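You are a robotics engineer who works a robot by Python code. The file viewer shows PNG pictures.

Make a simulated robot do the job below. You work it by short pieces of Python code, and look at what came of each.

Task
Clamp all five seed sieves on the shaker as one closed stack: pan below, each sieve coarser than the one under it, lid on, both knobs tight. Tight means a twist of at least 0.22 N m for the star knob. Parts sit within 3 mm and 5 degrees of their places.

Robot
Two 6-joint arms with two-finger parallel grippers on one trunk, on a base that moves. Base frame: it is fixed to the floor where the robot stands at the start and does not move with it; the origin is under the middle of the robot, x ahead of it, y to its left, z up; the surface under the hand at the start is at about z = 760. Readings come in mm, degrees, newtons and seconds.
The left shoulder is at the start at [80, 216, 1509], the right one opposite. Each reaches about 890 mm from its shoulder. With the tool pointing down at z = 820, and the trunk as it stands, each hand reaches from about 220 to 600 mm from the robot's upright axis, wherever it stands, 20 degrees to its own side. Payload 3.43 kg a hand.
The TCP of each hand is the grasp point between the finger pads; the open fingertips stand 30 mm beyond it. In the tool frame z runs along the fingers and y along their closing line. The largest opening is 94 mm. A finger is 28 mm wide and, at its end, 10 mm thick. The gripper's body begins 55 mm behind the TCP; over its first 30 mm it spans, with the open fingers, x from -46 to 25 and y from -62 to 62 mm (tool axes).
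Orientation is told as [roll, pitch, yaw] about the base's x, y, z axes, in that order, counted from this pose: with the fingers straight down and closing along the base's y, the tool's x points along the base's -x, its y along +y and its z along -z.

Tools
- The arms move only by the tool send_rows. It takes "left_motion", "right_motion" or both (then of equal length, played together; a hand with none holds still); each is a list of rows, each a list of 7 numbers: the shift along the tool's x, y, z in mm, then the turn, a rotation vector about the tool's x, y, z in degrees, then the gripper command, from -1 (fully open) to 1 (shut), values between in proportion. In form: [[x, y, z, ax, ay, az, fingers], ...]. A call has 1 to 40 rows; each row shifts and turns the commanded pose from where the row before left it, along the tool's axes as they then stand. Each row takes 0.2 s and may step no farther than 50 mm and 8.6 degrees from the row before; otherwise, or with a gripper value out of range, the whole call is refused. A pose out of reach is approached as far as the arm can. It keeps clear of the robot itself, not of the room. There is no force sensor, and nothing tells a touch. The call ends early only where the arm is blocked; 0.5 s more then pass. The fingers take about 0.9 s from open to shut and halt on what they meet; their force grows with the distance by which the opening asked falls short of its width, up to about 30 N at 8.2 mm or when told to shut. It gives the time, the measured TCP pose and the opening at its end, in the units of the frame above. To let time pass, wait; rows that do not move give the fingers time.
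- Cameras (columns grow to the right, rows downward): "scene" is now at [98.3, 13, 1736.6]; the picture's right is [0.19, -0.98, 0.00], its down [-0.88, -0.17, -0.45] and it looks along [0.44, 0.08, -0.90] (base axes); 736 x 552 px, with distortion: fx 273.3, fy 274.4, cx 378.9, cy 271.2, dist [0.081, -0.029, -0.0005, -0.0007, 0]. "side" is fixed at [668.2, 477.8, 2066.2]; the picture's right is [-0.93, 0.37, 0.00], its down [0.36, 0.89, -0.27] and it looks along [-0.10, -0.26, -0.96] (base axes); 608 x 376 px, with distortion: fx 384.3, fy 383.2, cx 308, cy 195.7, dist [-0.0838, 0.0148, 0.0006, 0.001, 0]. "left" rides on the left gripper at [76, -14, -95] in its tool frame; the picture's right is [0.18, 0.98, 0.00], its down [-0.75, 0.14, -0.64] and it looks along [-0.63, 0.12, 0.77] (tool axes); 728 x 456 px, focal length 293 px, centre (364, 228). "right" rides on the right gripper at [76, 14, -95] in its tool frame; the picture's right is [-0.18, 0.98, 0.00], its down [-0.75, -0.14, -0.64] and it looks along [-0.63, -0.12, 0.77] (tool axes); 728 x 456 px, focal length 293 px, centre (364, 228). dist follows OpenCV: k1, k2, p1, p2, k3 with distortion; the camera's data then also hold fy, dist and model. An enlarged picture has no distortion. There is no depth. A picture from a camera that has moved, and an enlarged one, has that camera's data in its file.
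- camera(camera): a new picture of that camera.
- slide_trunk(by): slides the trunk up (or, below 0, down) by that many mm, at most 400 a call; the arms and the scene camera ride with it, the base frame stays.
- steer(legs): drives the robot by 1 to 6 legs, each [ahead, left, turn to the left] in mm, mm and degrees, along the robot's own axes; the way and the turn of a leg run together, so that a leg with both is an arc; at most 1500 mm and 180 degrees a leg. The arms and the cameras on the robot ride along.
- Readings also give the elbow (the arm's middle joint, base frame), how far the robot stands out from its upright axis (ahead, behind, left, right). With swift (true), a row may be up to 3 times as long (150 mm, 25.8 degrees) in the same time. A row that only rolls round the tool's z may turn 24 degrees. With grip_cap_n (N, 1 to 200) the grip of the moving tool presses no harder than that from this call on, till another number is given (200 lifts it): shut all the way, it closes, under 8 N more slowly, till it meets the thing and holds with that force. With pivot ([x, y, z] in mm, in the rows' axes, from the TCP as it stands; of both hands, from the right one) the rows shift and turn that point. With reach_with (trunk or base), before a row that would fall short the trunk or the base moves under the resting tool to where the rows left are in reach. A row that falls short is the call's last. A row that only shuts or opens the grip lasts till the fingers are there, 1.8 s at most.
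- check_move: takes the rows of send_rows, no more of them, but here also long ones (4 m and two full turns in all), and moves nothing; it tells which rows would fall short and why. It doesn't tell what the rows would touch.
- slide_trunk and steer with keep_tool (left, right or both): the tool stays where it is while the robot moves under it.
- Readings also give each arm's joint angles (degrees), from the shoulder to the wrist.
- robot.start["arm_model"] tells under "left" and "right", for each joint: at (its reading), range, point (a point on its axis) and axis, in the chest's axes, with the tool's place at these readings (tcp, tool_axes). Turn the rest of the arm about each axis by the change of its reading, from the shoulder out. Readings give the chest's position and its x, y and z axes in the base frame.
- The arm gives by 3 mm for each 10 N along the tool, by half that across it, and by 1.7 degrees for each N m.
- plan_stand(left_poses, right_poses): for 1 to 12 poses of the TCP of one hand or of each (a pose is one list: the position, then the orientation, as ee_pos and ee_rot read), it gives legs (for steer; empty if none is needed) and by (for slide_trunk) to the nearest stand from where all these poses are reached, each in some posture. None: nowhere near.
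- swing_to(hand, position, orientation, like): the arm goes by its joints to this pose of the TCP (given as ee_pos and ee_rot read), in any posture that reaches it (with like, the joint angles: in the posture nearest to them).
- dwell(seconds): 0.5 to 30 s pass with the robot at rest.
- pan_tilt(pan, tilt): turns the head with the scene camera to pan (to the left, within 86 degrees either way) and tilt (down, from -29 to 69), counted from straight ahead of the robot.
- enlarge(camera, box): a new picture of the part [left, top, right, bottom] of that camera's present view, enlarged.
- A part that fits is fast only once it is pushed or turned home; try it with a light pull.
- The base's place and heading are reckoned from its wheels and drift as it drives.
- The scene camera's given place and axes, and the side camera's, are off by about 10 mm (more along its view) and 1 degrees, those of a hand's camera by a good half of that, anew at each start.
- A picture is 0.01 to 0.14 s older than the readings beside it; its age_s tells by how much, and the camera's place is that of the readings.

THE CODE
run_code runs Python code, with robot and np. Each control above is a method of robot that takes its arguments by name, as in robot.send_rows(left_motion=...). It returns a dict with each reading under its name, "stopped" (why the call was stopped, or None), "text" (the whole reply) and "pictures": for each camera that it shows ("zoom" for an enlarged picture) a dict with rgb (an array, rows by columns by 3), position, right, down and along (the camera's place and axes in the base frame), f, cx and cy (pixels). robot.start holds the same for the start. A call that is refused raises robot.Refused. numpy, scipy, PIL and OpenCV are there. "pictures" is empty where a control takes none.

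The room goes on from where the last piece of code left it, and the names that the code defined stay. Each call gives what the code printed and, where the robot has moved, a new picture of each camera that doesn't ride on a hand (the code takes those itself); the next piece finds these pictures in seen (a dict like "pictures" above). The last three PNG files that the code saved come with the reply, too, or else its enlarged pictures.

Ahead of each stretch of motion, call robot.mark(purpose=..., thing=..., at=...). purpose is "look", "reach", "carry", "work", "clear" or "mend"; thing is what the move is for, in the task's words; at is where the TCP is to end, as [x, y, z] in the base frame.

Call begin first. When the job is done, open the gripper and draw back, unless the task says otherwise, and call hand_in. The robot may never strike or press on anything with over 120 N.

Request:
begin()

```text
The code runs in /workdir/runs/start0.
time_s: 0.0
left_ee_pos: [612.3, 198.7, 1121.2]
left_ee_rot: [0.0, 0.0, 0.0]
left_width: 93.9
left_joint angles: [-1.7, 33.0, 0.0, 82.2, 0.0, -115.2, 1.7]
left_elbow: [306.9, 208.7, 1224.2]
right_ee_pos: [401.9, -225.2, 1000.5]
right_ee_rot: [0.0, 0.1, 0.0]
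right_width: 94.0
right_joint angles: [1.7, -4.6, 0.0, 112.2, 0.0, -107.5, -1.7]
right_elbow: [86.5, -217.3, 1144.1]
trunk travel left (down, up): [-840.0, 0.0]
robot x, y, heading: [-2.3, 1.1, 0.1]
stands out: [658.0, 332.0, 304.0, 305.0]
chest position: [0.4, -0.1, 1507.9]
chest axes: [[1.0, 0.0, -0.0002], [0.0, 1.0, 0.0], [0.0002, 0.0, 1.0]]
head pan, tilt: [10.9, 63.6]
at 0 s; pictures: scene, side
```

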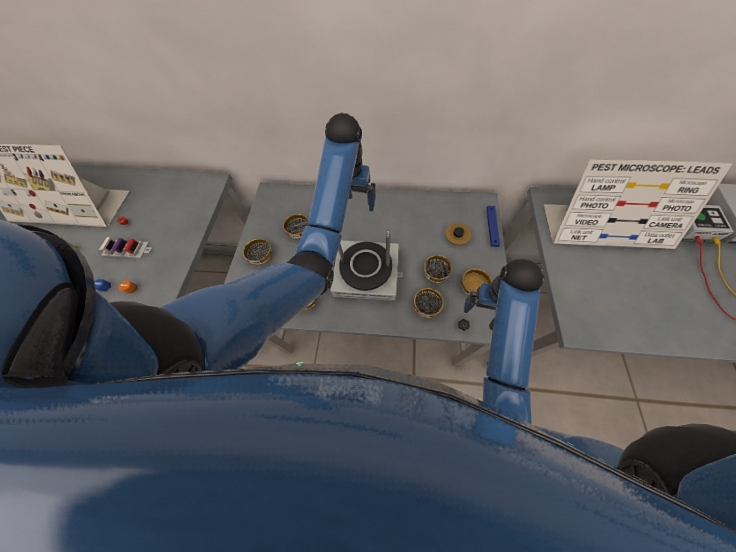

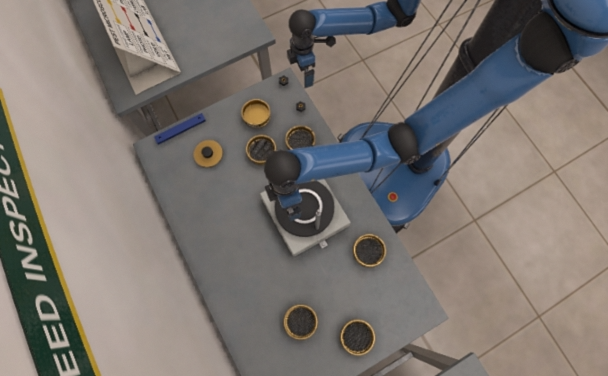

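```python
import pprint, cv2
from PIL import Image
s=robot.start
print({k:(v if k not in ('pictures',) else list(v)) for k,v in s.items() if k!='text'})
for k,p in s['pictures'].items(): print(k,{a:b for a,b in p.items() if a!='rgb'})
def sv(p,name):
    Image.fromarray(p['rgb']).save(name)
r=robot.enlarge(camera='scene',box=[320,190,520,340]); print(r['text']); z1=r['pictures']['zoom']; sv(z1,'a.png')
print({a:b for a,b in z1.items() if a!='rgb'})
r=robot.enlarge(camera='side',box=[140,60,360,200]); z2=r['pictures']['zoom']; sv(z2,'b.png')
r=robot.enlarge(camera='side',box=[230,160,440,370]); z3=r['pictures']['zoom']; sv(z3,'c.png')
```

```text
{'stopped': None, 'time_s': 0.0, 'left_ee_pos': [612.3, 198.7, 1121.2], 'left_ee_rot': [0.0, 0.0, 0.0], 'left_width': 93.9, 'left_joint angles': [-1.7, 33.0, 0.0, 82.2, 0.0, -115.2, 1.7], 'left_elbow': [306.9, 208.7, 1224.2], 'right_ee_pos': [401.9, -225.2, 1000.5], 'right_ee_rot': [0.0, 0.1, 0.0], 'right_width': 94.0, 'right_joint angles': [1.7, -4.6, 0.0, 112.2, 0.0, -107.5, -1.7], 'right_elbow': [86.5, -217.3, 1144.1], 'trunk travel left (down, up)': [-840.0, 0.0], 'robot x, y, heading': [-2.3, 1.1, 0.1], 'stands out': [658.0, 332.0, 304.0, 305.0], 'chest position': [0.4, -0.1, 1507.9], 'chest axes': [[1.0, 0.0, -0.0002], [0.0, 1.0, 0.0], [0.0002, 0.0, 1.0]], 'head pan, tilt': [10.9, 63.6], 'pictures': ['scene', 'right', 'left', 'side'], 'arm_model': {'left': {'at': [-1.67, 33.05, 0.0, 82.18, 0.04, -115.17, 1.71], 'range': [[-107.0, 107.0], [-66.0, 124.0], [0.0, 0.0], [2.0, 147.0], [-164.0, 164.0], [-115.0, 115.0], [-172.0, 172.0]], 'point': [[79.6, 215.6, 102.1], [79.7, 215.6, 0.2], [138.9, 213.9, -90.9], [308.3, 209.0, -283.3], [416.0, 205.8, -273.5], [611.2, 200.1, -181.4], [611.3, 200.1, -251.4]], 'axis': [[-0.0002, 0.0,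 1.0], [-0.0292, -0.9996, 0.0], [0.0, 0.0, 0.0], [-0.0292, -0.9996, 0.0], [-0.9042, 0.0264, -0.4264], [-0.0295, -0.9996, 0.0007], [-0.0012, 0.0007, 1.0]], 'slides': [False, False, False, False, False, False, False], 'tcp': [611.4, 200.0, -386.4], 'tool_axes': [[-1.0, -0.0003, -0.0012], [-0.0003, 1.0, -0.0007], [0.0012, -0.0007, -1.0]]}, 'right': {'at': [1.71, -4.59, 0.0, 112.18, -0.04, -107.55, -1.74], 'range': [[-107.0, 107.0], [-66.0, 124.0], [0.0, 0.0], [2.0, 147.0], [-164.0, 164.0], [-115.0, 115.0], [-172.0, 172.0]], 'point': [[79.6, -215.6, 102.1], [79.7, -215.6, 0.2], [71.0, -215.4, -108.2], [87.6, -215.9, -364.0], [195.6, -219.1, -368.6], [401.4, -225.2, -303.3], [401.4, -225.3, -373.3]], 'axis': [[0.0002, 0.0, -1.0], [-0.0298, -0.9996, 0.0], [0.0, 0.0, 0.0], [-0.0298, -0.9996, 0.0], [0.9528, -0.0284, 0.3024], [-0.03, -0.9995, 0.0006], [0.001, -0.0006, -1.0]], 'slides': [False, False, False, False, False, False, False], 'tcp': [401.6, -225.4, -508.3], 'tool_axes': [[-1.0, -0.0003, -0.001], [-0.0003, 1.0, -0.0006], [0.001, -0.0006, -1.0]]}}}
scene {'position': array([  98.3,   13. , 1736.6]), 'right': array([ 0.1891, -0.982 ,  0.    ]), 'down': array([-0.8794, -0.1693, -0.445 ]), 'along': array([ 0.437 ,  0.0842, -0.8955]), 'f': 273.3, 'cx': 378.9, 'cy': 271.2, 'fy': 274.4, 'dist': array([ 0.081 , -0.029 , -0.0005, -0.0007,  0.    ]), 'model': 'radial', 'age_s': 0.037}
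right {'position': array([ 326.8, -209.7, 1094.6]), 'right': array([ 0.1825,  0.9832, -0.0013]), 'down': array([ 0.7542, -0.1391,  0.6418]), 'along': array([ 0.6307, -0.1181, -0.7669]), 'f': 293.1, 'cx': 364.0, 'cy': 228.0, 'age_s': 0.04}
left {'position': array([ 535.6,  185.8, 1216.1]), 'right': array([-0.1841,  0.9829, -0.0018]), 'down': array([0.7528, 0.1422, 0.6427]), 'along': array([ 0.632 ,  0.1169, -0.766 ]), 'f': 293.1, 'cx': 364.0, 'cy': 228.0, 'age_s': 0.051}
side {'position': array([ 668.2,  477.8, 2066.2]), 'right': array([-0.9287,  0.3709,  0.    ]), 'down': array([ 0.3567,  0.8929, -0.2748]), 'along': array([-0.1019, -0.2552, -0.9615]), 'f': 384.3, 'cx': 308.0, 'cy': 195.7, 'fy': 383.2, 'dist': array([-0.0838,  0.0148,  0.0006,  0.001 ,  0.    ]), 'model': 'radial', 'age_s': 0.042}
3.71 times; it has an f, cx and cy of its own
{'position': array([  98.3,   13. , 1736.6]), 'right': array([ 0.1891, -0.982 ,  0.    ]), 'down': array([-0.8794, -0.1693, -0.445 ]), 'along': array([ 0.437 ,  0.0842, -0.8955]), 'f': 1014.6, 'cx': 219.4, 'cy': 297.6, 'age_s': 0.037}
at 0 s; pictures: a.png, b.png, c.png
```

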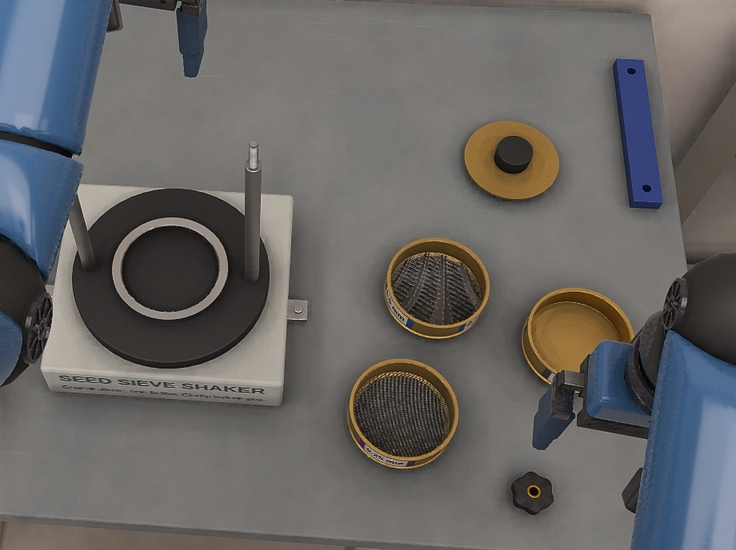

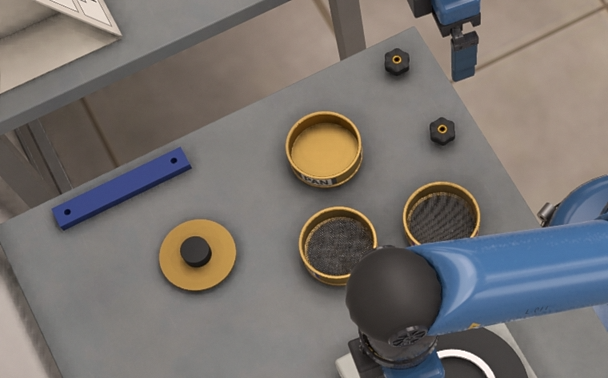

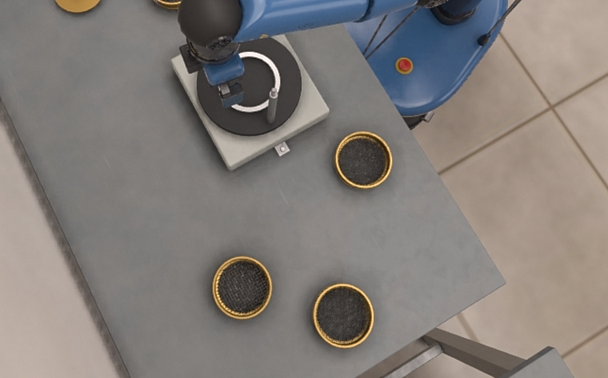

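```python
sv(s['pictures']['left'],'a.png'); sv(s['pictures']['right'],'b.png')
r=robot.enlarge(camera='scene',box=[325,262,405,322]); sv(r['pictures']['zoom'],'c.png')
```

```text
at 0 s; pictures: a.png, b.png, c.png
```

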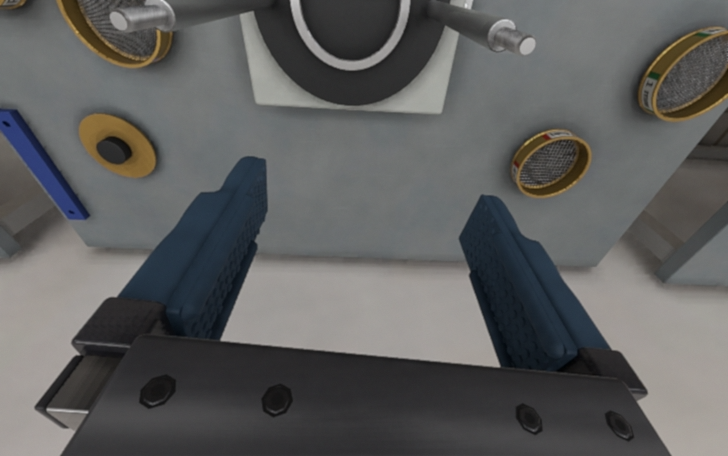

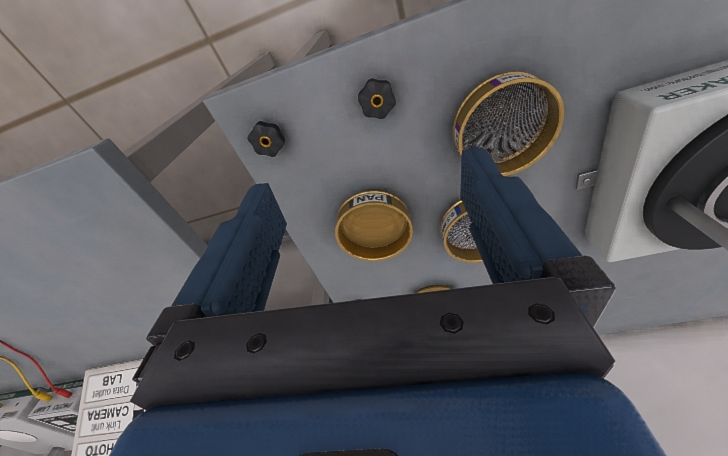

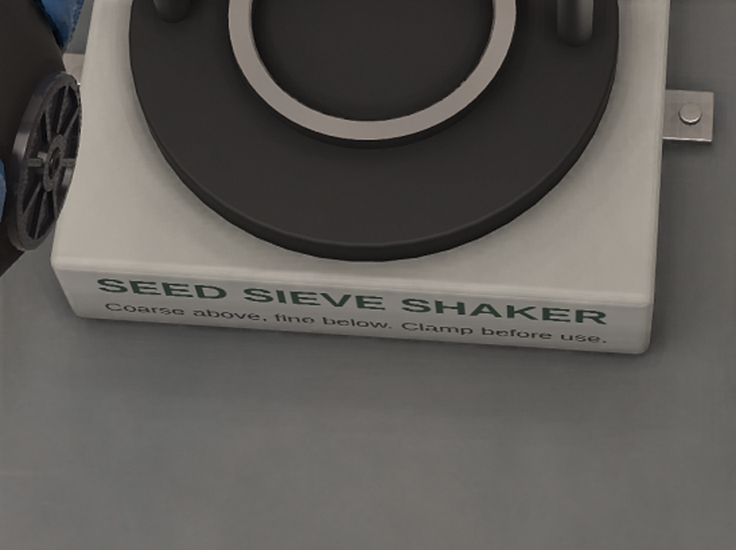

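```python
def zoom(cam,box,name=None,rot=False):
    r=robot.enlarge(camera=cam,box=[int(b) for b in box]); p=r['pictures']['zoom']
    if name:
        Image.fromarray(p['rgb'][::-1,::-1] if rot else p['rgb']).save(name)
    return p
zoom('left',[490,115,615,205],'a.png',True)
zoom('left',[610,20,728,130],'b.png',True)
zoom('right',[440,60,580,180],'c.png',True)
```

```text
at 0 s; pictures: a.png, b.png, c.png
```

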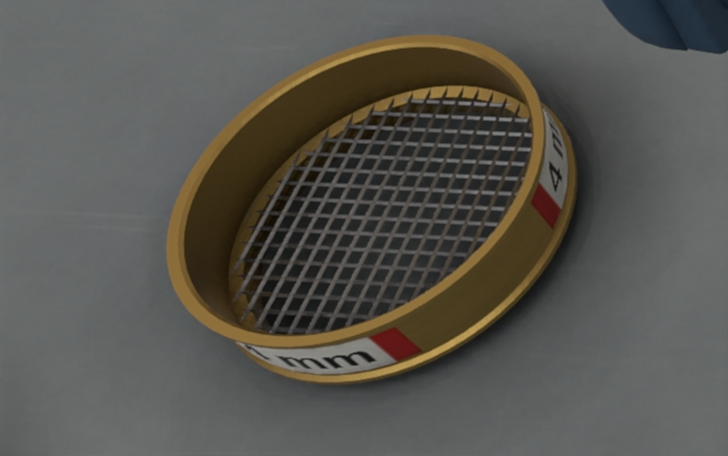

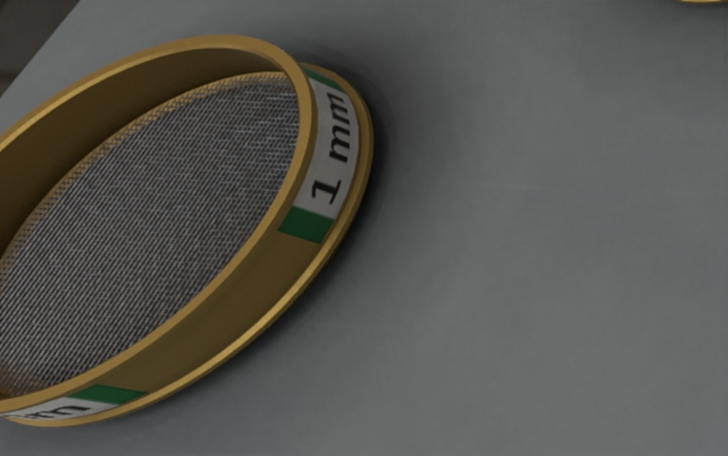

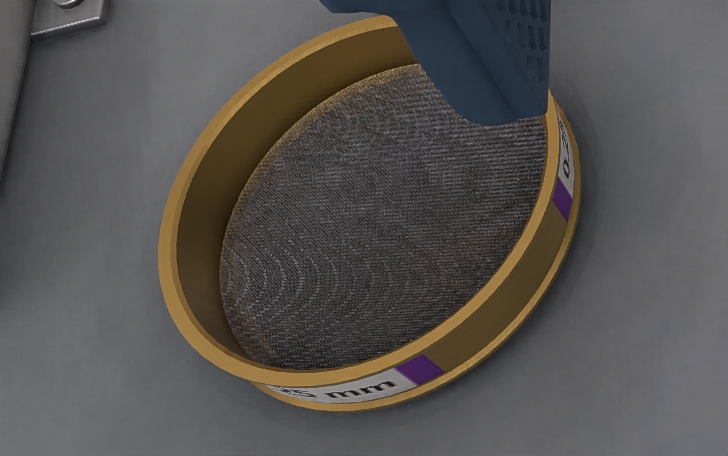

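```python
zoom('scene',[405,245,470,325],'a.png')
zoom('scene',[230,205,330,285],'b.png')
zoom('right',[420,185,510,275],'c.png',True)
```

```text
at 0 s; pictures: a.png, b.png, c.png
```

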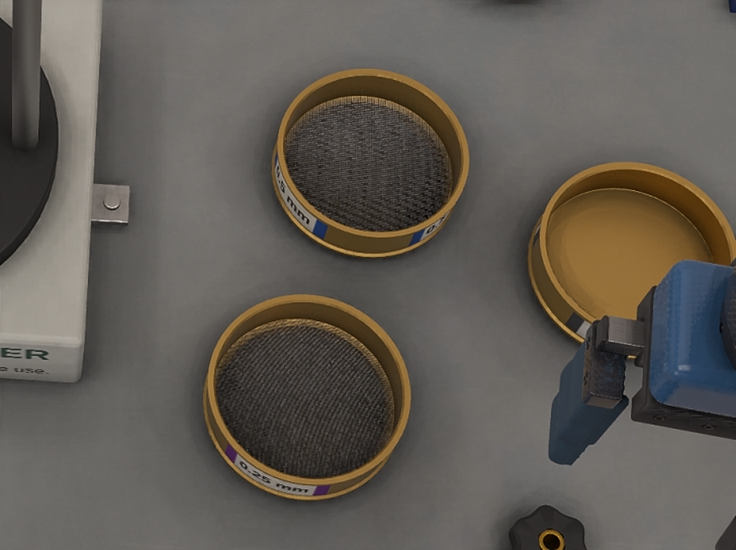

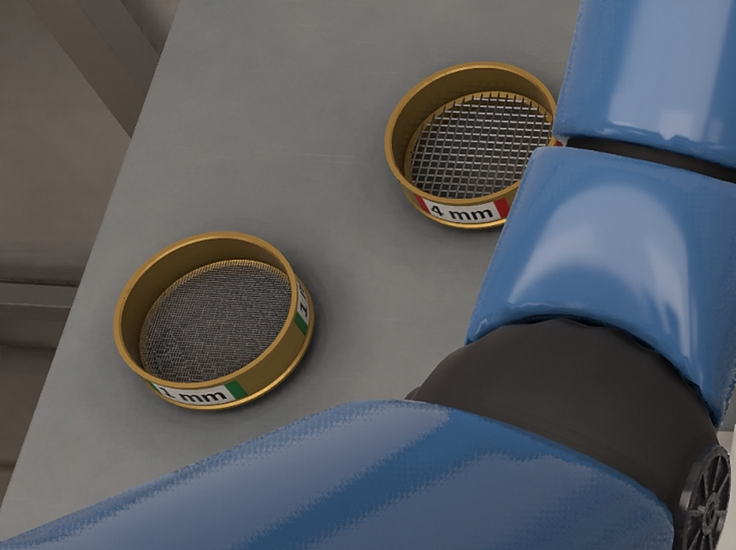

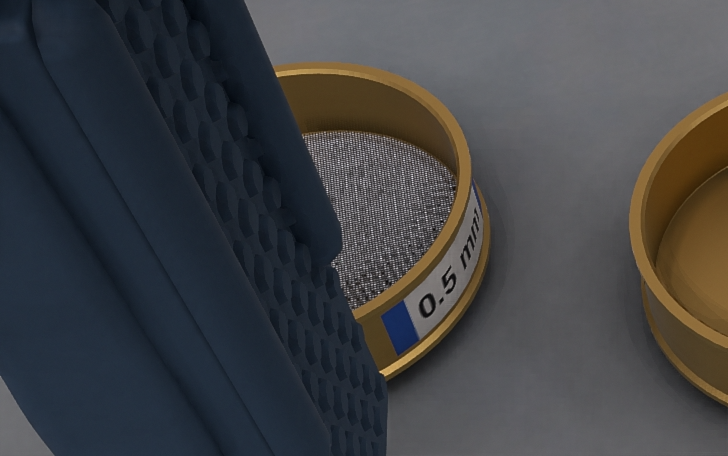

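```python
from scipy.spatial.transform import Rotation as Rot
from scipy.optimize import least_squares
np.set_printoptions(precision=1,suppress=True,linewidth=160)
def ray(p,u,v):
    if 'dist' in p and p['dist'] is not None:
        K=np.array([[p['f'],0,p['cx']],[0,p.get('fy',p['f']),p['cy']],[0,0,1.]])
        x,y=cv2.undistortPoints(np.array([[[u,v]]],float),K,np.array(p['dist'],float))[0,0]
    else: x,y=(u-p['cx'])/p['f'],(v-p['cy'])/p['f']
    d=x*p['right']+y*p['down']+p['along']; return d/np.linalg.norm(d)
def proj(p,X):
    X=np.atleast_2d(np.array(X,float))-p['position']
    c=np.stack([X@p['right'],X@p['down'],X@p['along']],1)
    if 'dist' in p and p['dist'] is not None:
        K=np.array([[p['f'],0,p['cx']],[0,p.get('fy',p['f']),p['cy']],[0,0,1.]])
        return cv2.projectPoints(c,np.zeros(3),np.zeros(3),K,np.array(p['dist'],float))[0][:,0]
    return np.stack([p['cx']+p['f']*c[:,0]/c[:,2],p['cy']+p['f']*c[:,1]/c[:,2]],1)
def onz(p,u,v,z):
    d=ray(p,u,v); return p['position']+d*(z-p['position'][2])/d[2]
def tri(obs):
    A=np.zeros((3,3));b=np.zeros(3)
    for p,u,v in obs:
        d=ray(p,u,v);M=np.eye(3)-np.outer(d,d);A+=M;b+=M@p['position']
    X=np.linalg.solve(A,b)
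    return X,[round(float(np.linalg.norm(np.cross(X-p['position'],ray(p,u,v)))),1) for p,u,v in obs]
L0=s['pictures']['left'];R0=s['pictures']['right']
print('knob1',tri([(z1,533,492),(z2,442,129),(R0,376,101)]))
print('knob2',tri([(z2,397,59),(R0,265,142)]))
print('lid',tri([(z1,513,151),(z2,195,250),(L0,110,150)]))
print('bar near hole',tri([(z1,646,188),(z2,174,161),(L0,6,124)]))
print('bar far hole',tri([(z1,631,71),(z2,67,212),(L0,72,213)]))
print('rod R',tri([(z1,253,144),(L0,119,20)]))
print('rod L',tri([(z3,273,92),(L0,528,45)]))
print('pan',tri([(z2,323,146),(R0,374,230)]))
print('ring',tri([(z1,170,268),(z3,248,84)]))
for n,(u,v) in dict(s2=(363,159),s4=(242,287),s1=(343,315)).items(): print(n,onz(z3,u,v,790))
for n,(u,v) in dict(s025=(403,408),s05=(438,286),pan=(579,336)).items(): print(n,onz(z1,u,v,790))
print(onz(z1,348,408,790),onz(z1,459,408,790))
a=zoom('side',[335,220,405,280],'a.png')
b=zoom('left',[60,0,220,100],'b.png',True)
c=zoom('left',[420,0,560,90],'c.png',True)
```

```text
knob1 (array([ 423.8, -221.9,  759.7]), [15.4, 9.5, 7.1])
knob2 (array([ 444.6, -346.1,  764.6]), [4.9, 4.9])
lid (array([ 816.6, -179.9,  765.3]), [12.2, 17.2, 5.4])
bar near hole (array([ 803.4, -331.6,  755.2]), [14.0, 19.5, 7.1])
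bar far hole (array([ 971.8, -310.4,  755.3]), [16.5, 19.3, 9.3])
rod R (array([ 570.7,   77.6, 1054.7]), [2.1, 2.1])
rod L (array([ 548.2,  263.7, 1056.3]), [4.7, 4.7])
pan (array([ 594.3, -243.6,  774.9]), [2.3, 2.3])
ring (array([569.2, 166.7, 806.1]), [11.6, 11.6])
s2 [413.2 390.  790. ]
s4 [710.4 519.3 790. ]
s1 [560.7 630.1 790. ]
s025 [474.9 -99.2 790. ]
s05 [ 616.9 -120.4  790. ]
pan [ 586.7 -267.4  790. ]
[464.6 -45.9 790. ] [ 485.4 -153.6  790. ]
at 0 s; pictures: a.png, b.png, c.png
```

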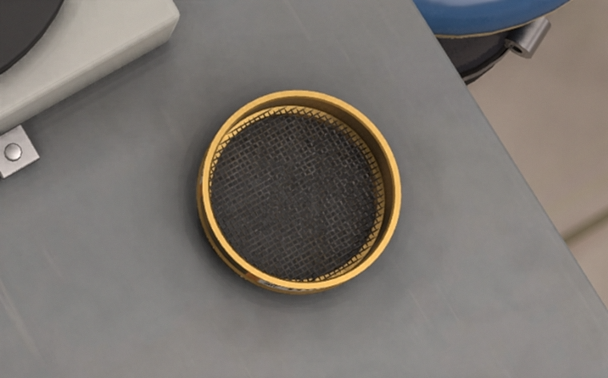

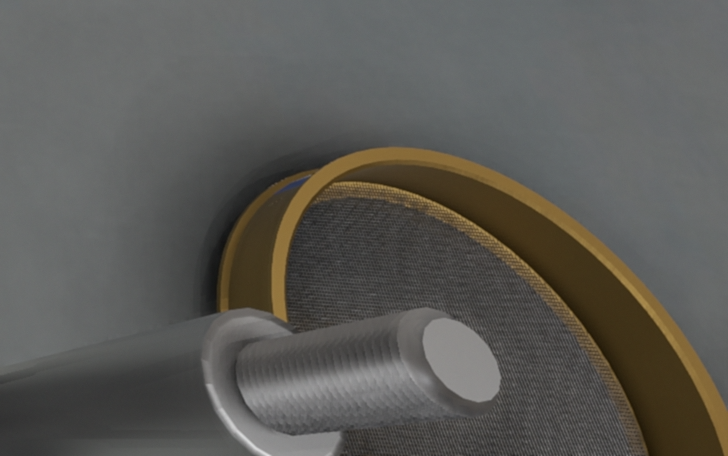

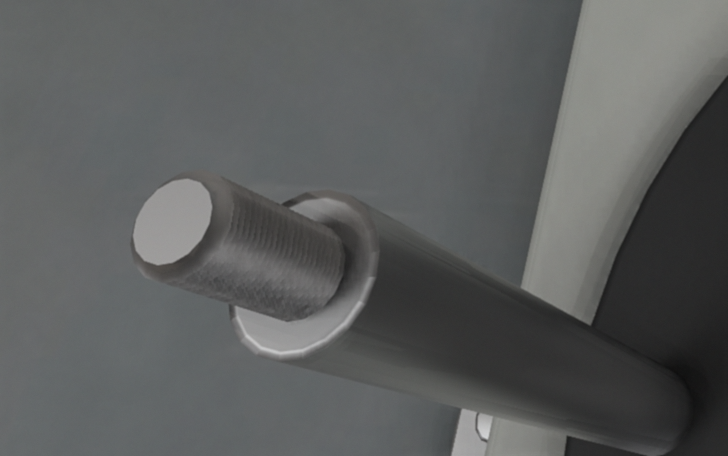

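```python
zb=zoom('side',[300,0,608,260],'a.png')
zs=zoom('scene',[200,150,560,420],'b.png')
zh=zoom('side',[260,0,360,100],'c.png')
S0=s['pictures']['side']; C0=s['pictures']['scene']
print('table corners side',onz(z2,413,26,760),onz(z3,506,285,760),onz(z2,-2,222,760))
print('scene',onz(C0,261,181,760),onz(C0,497,193,760))
print('R0',onz(R0,204,101,760), 'L0',onz(L0,88,246,760),onz(L0,597,266,760))
```

```text
table corners side [ 400.5 -387.3  760. ] [257.9 697.6 760. ] [1057.9 -307.3  760. ]
scene [929.1 731.1 760. ] [1064.9 -348.2  760. ]
R0 [ 392.3 -400.2  760. ] L0 [1071.5 -317.5  760. ] [924.5 797.  760. ]
at 0 s; pictures: a.png, b.png, c.png
```

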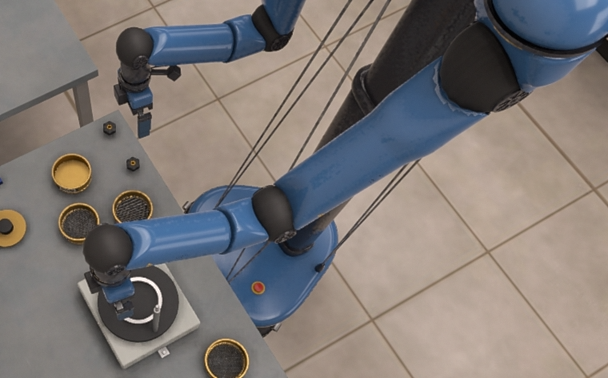

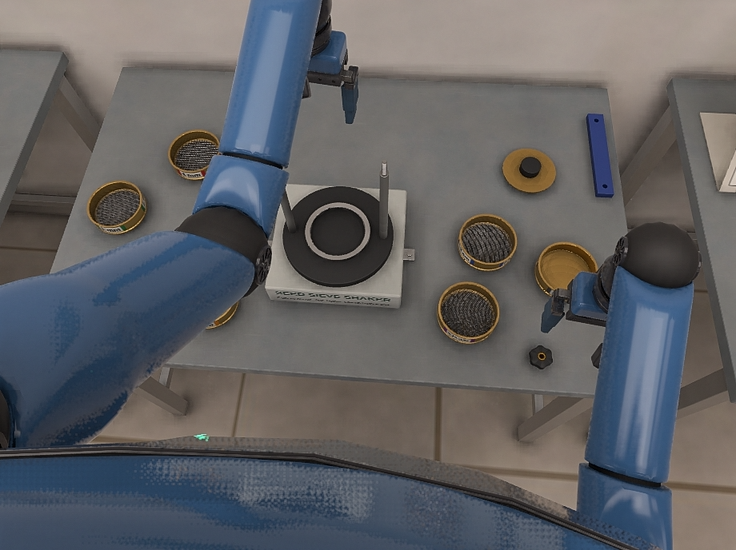

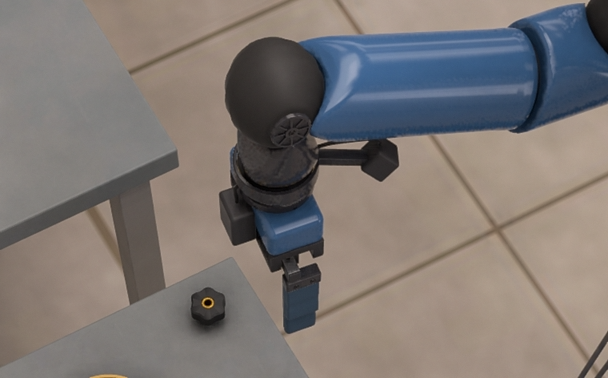

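```python
for uv in [(217,207),(230,278),(319,268),(258,287),(298,243),(190,205),(270,325)]: print(uv,onz(zb,*uv,200),onz(zb,*uv,300))
import pickle
PIC={}
def zat(cam,X,half,key,base=None):
    p0=base if base is not None else robot.camera(camera=cam)['pictures'][cam]
    H,W=p0['rgb'].shape[:2]
    u,v=proj(p0,X)[0]; dist=(np.array(X)-p0['position'])@p0['along']
    h=max(half*p0['f']/dist, H/12); w=h*W/H
    w=min(w,W/2);h=min(h,H/2)
    u=np.clip(u,w,W-w); v=np.clip(v,h,H-h)
    p=zoom(cam,[round(u-w),round(v-h),round(u+w),round(v+h)]); p['cam']=cam; PIC[key]=p
    return p
def sheet(keys,name,cols=2,sc=1):
    ims=[PIC[k]['rgb'] if isinstance(k,str) else k for k in keys]
    H=max(i.shape[0] for i in ims);W=max(i.shape[1] for i in ims)
    rows=(len(ims)+cols-1)//cols
    S=np.zeros((rows*H,cols*W,3),np.uint8)
    for n,i in enumerate(ims): S[n//cols*H:n//cols*H+i.shape[0],n%cols*W:n%cols*W+i.shape[1]]=i
    if sc!=1: S=cv2.resize(S,None,fx=sc,fy=sc,interpolation=cv2.INTER_AREA)
    Image.fromarray(S).save(name)
zat('scene',[560,168,900],150,'c_shk',C0); sv(PIC['c_shk'],'a.png')
zat('side',[560,200,900],120,'s_shk',S0); sv(PIC['s_shk'],'b.png')
zat('right',[594,-245,780],70,'r0_pan',R0); sv(PIC['r0_pan'],'c.png')
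```

```text
(217, 207) [  83.8 -206.4  200. ] [ 115.1 -169.7  300. ]
(230, 278) [156.3  75.7 200. ] [183.7  97.2 300. ]
(319, 268) [-171.   164.1  200. ] [-126.   180.9  300. ]
(258, 287) [ 73.9 146.2 200. ] [105.8 164.  300. ]
(298, 243) [-142.4   44.8  200. ] [-98.9  68.  300. ]
(190, 205) [ 178.1 -253.1  200. ] [ 204.4 -214.   300. ]
(270, 325) [ 94.8 293.  200. ] [125.6 302.9 300. ]
at 0 s; pictures: a.png, b.png, c.png
```

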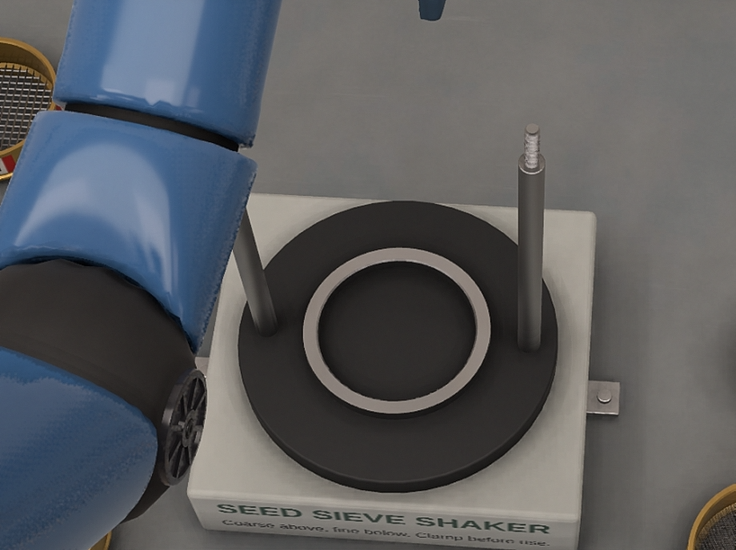

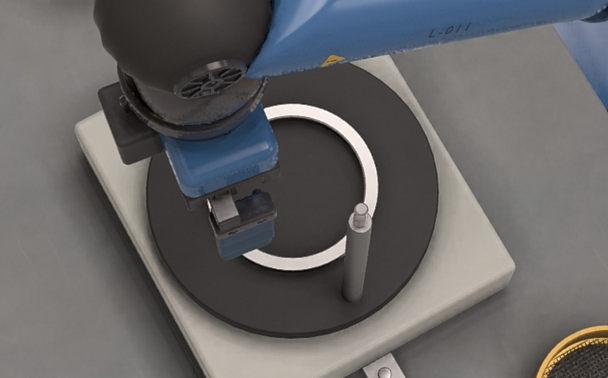

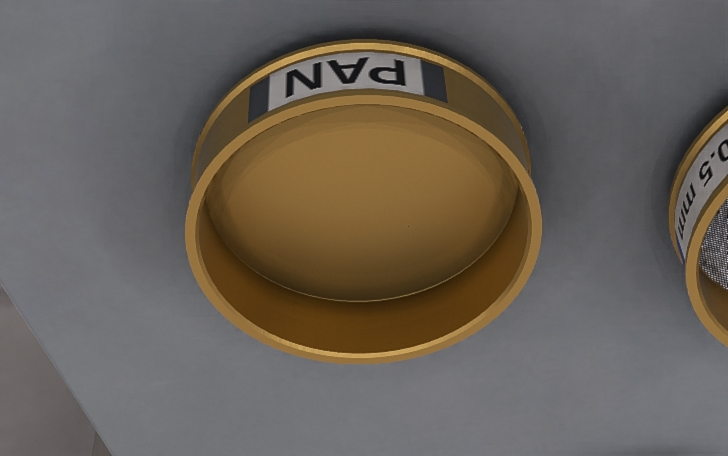

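```python
G=dict(pan=[590,-255],s025=[475,-95],s05=[617,-115],s1=[560,630],s2=[413,390],s4=[710,519],lid=[816,-180])
for k in G:
    zat('side',G[k]+[780],75,'s_'+k,S0)
for k in ['pan','s025','s05','s1','s4','lid']:
    zat('scene',G[k]+[780],75,'c_'+k,C0)
for k in ['s025','s05']: zat('right',G[k]+[780],75,'r0_'+k,R0)
for k in ['s1','s4','lid','s05']: zat('left',G[k]+[780],75,'l0_'+k,L0)
sheet(['s_'+k for k in G],'a.png',3,0.7)
sheet(['c_'+k for k in ['pan','s025','s05','s1','s4','lid']],'b.png',3,0.6)
sheet(['r0_s025','r0_s05','l0_s1','l0_s4','l0_lid','l0_s05'],'c.png',3,0.6)
```

```text
at 0 s; pictures: a.png, b.png, c.png
```

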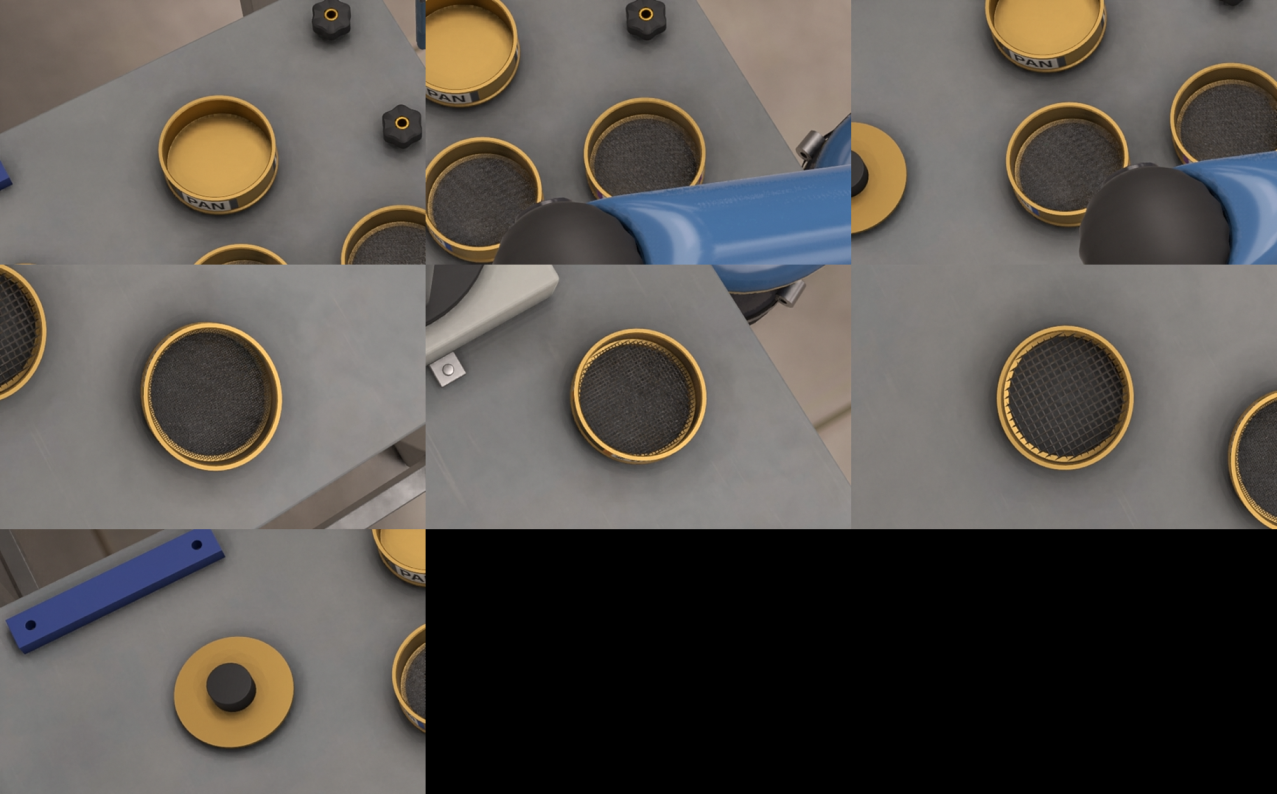

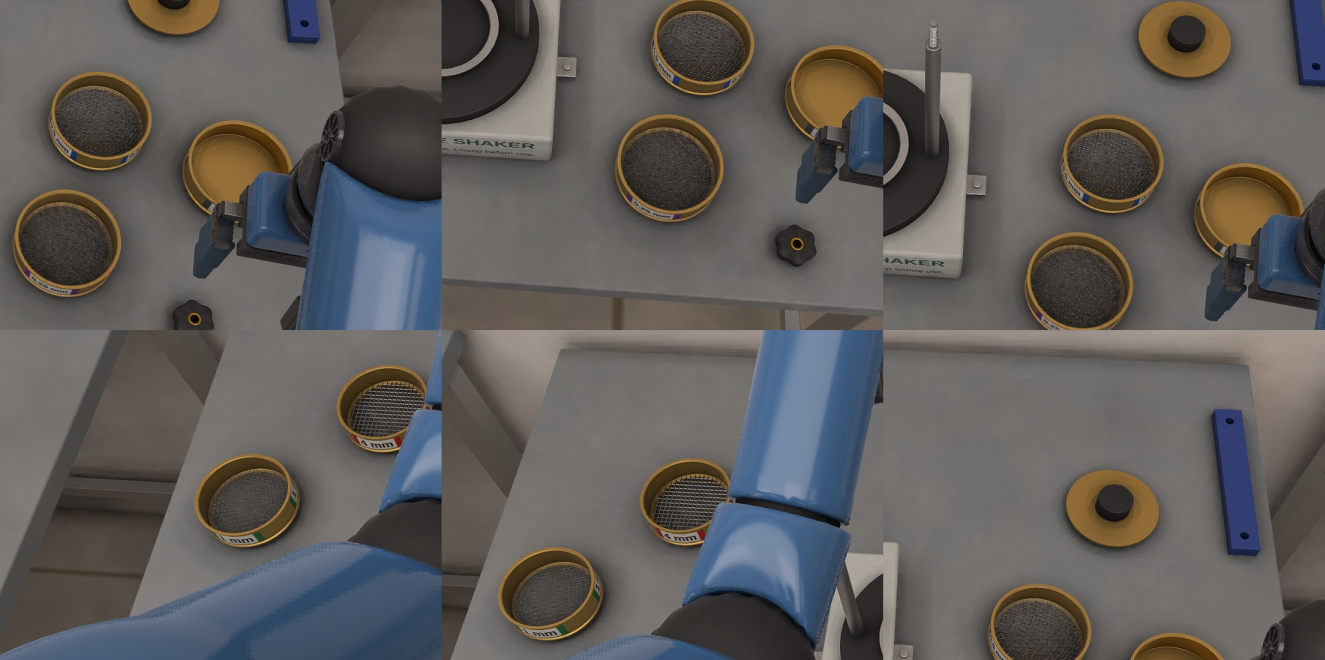

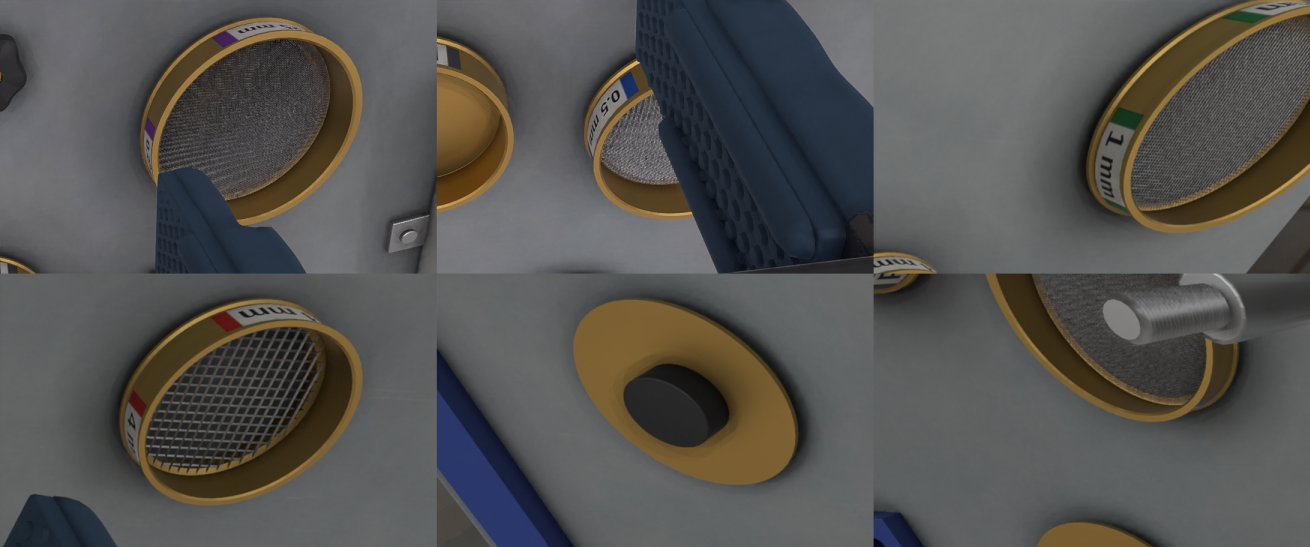

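```python
lib=r'''
import numpy as np, cv2
from scipy.ndimage import map_coordinates, gaussian_filter, gaussian_filter1d
def Rc(p): return np.stack([p['right'],p['down'],p['along']],1)
def orth(M):
    U,_,V=np.linalg.svd(M); return U@V
P={};PR={}
def par(n,v,sig=None):
    P[n]=np.atleast_1d(np.array(v,float))
    if sig is not None: PR[n]=(P[n].copy(),np.ones(len(P[n]))*sig)
def cor(p,Q=None):
    Q=Q or P
    if '_R' not in p: p['_R']=orth(Rc(p))
    R=p['_R']; t=p['position']
    e=Q['cam_'+p['cam']]
    t=t+R@e[:3]; R=R@cv2.Rodrigues(np.radians(e[3:6]))[0]
    sh=p.get('shot')
    if sh is not None and sh in Q:
        e=Q[sh]; t=t+e[:3]; R=cv2.Rodrigues(np.radians(e[3:6]))[0]@R
    st=p.get('stand')
    if st is not None and st in Q:
        e=Q[st]; M=cv2.Rodrigues(np.radians([0,0,e[2]]))[0]; t=M@t+np.array([e[0],e[1],0]); R=M@R
    q=dict(p); q.update(position=t,right=R[:,0],down=R[:,1],along=R[:,2]); return q
TH=np.linspace(0,2*np.pi,180,endpoint=False)
def circ(c,r,th=TH): return np.stack([c[0]+r*np.cos(th),c[1]+r*np.sin(th),np.full(len(th),c[2])],1)
def samp(img,pts):
    return map_coordinates(img,[pts[...,1],pts[...,0]],order=1,mode='nearest')
def gold(p):
    im=p['rgb'].astype(float); return (im[...,0]-im[...,2])/(im[...,0]+im[...,2]+20)
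'''
exec(lib)
for k,p in dict(z1=z1,zs=zs).items(): p['cam']='scene'; PIC[k]=p
for k,p in dict(z2=z2,z3=z3).items(): p['cam']='side'; PIC[k]=p
b['cam']='left';c['cam']='left';PIC['l0_rodR']=b;PIC['l0_rodL']=c
L0['cam']='left';R0['cam']='right';PIC['L0']=L0;PIC['R0']=R0
zat('right',[424,-222,775],35,'r0_k1',R0);zat('right',[445,-346,775],35,'r0_k2',R0)
zat('left',[887,-321,770],120,'l0_bar',L0);zat('left',[565,168,830],100,'l0_shk',L0)
zat('right',[565,168,830],120,'r0_shk',R0)
sheet(['r0_k1','r0_k2','l0_bar','l0_shk'],'a.png',2)
sv(PIC['r0_shk'],'b.png'); sv(PIC['s_lid'],'c.png')
```

```text
at 0 s; pictures: a.png, b.png, c.png
```

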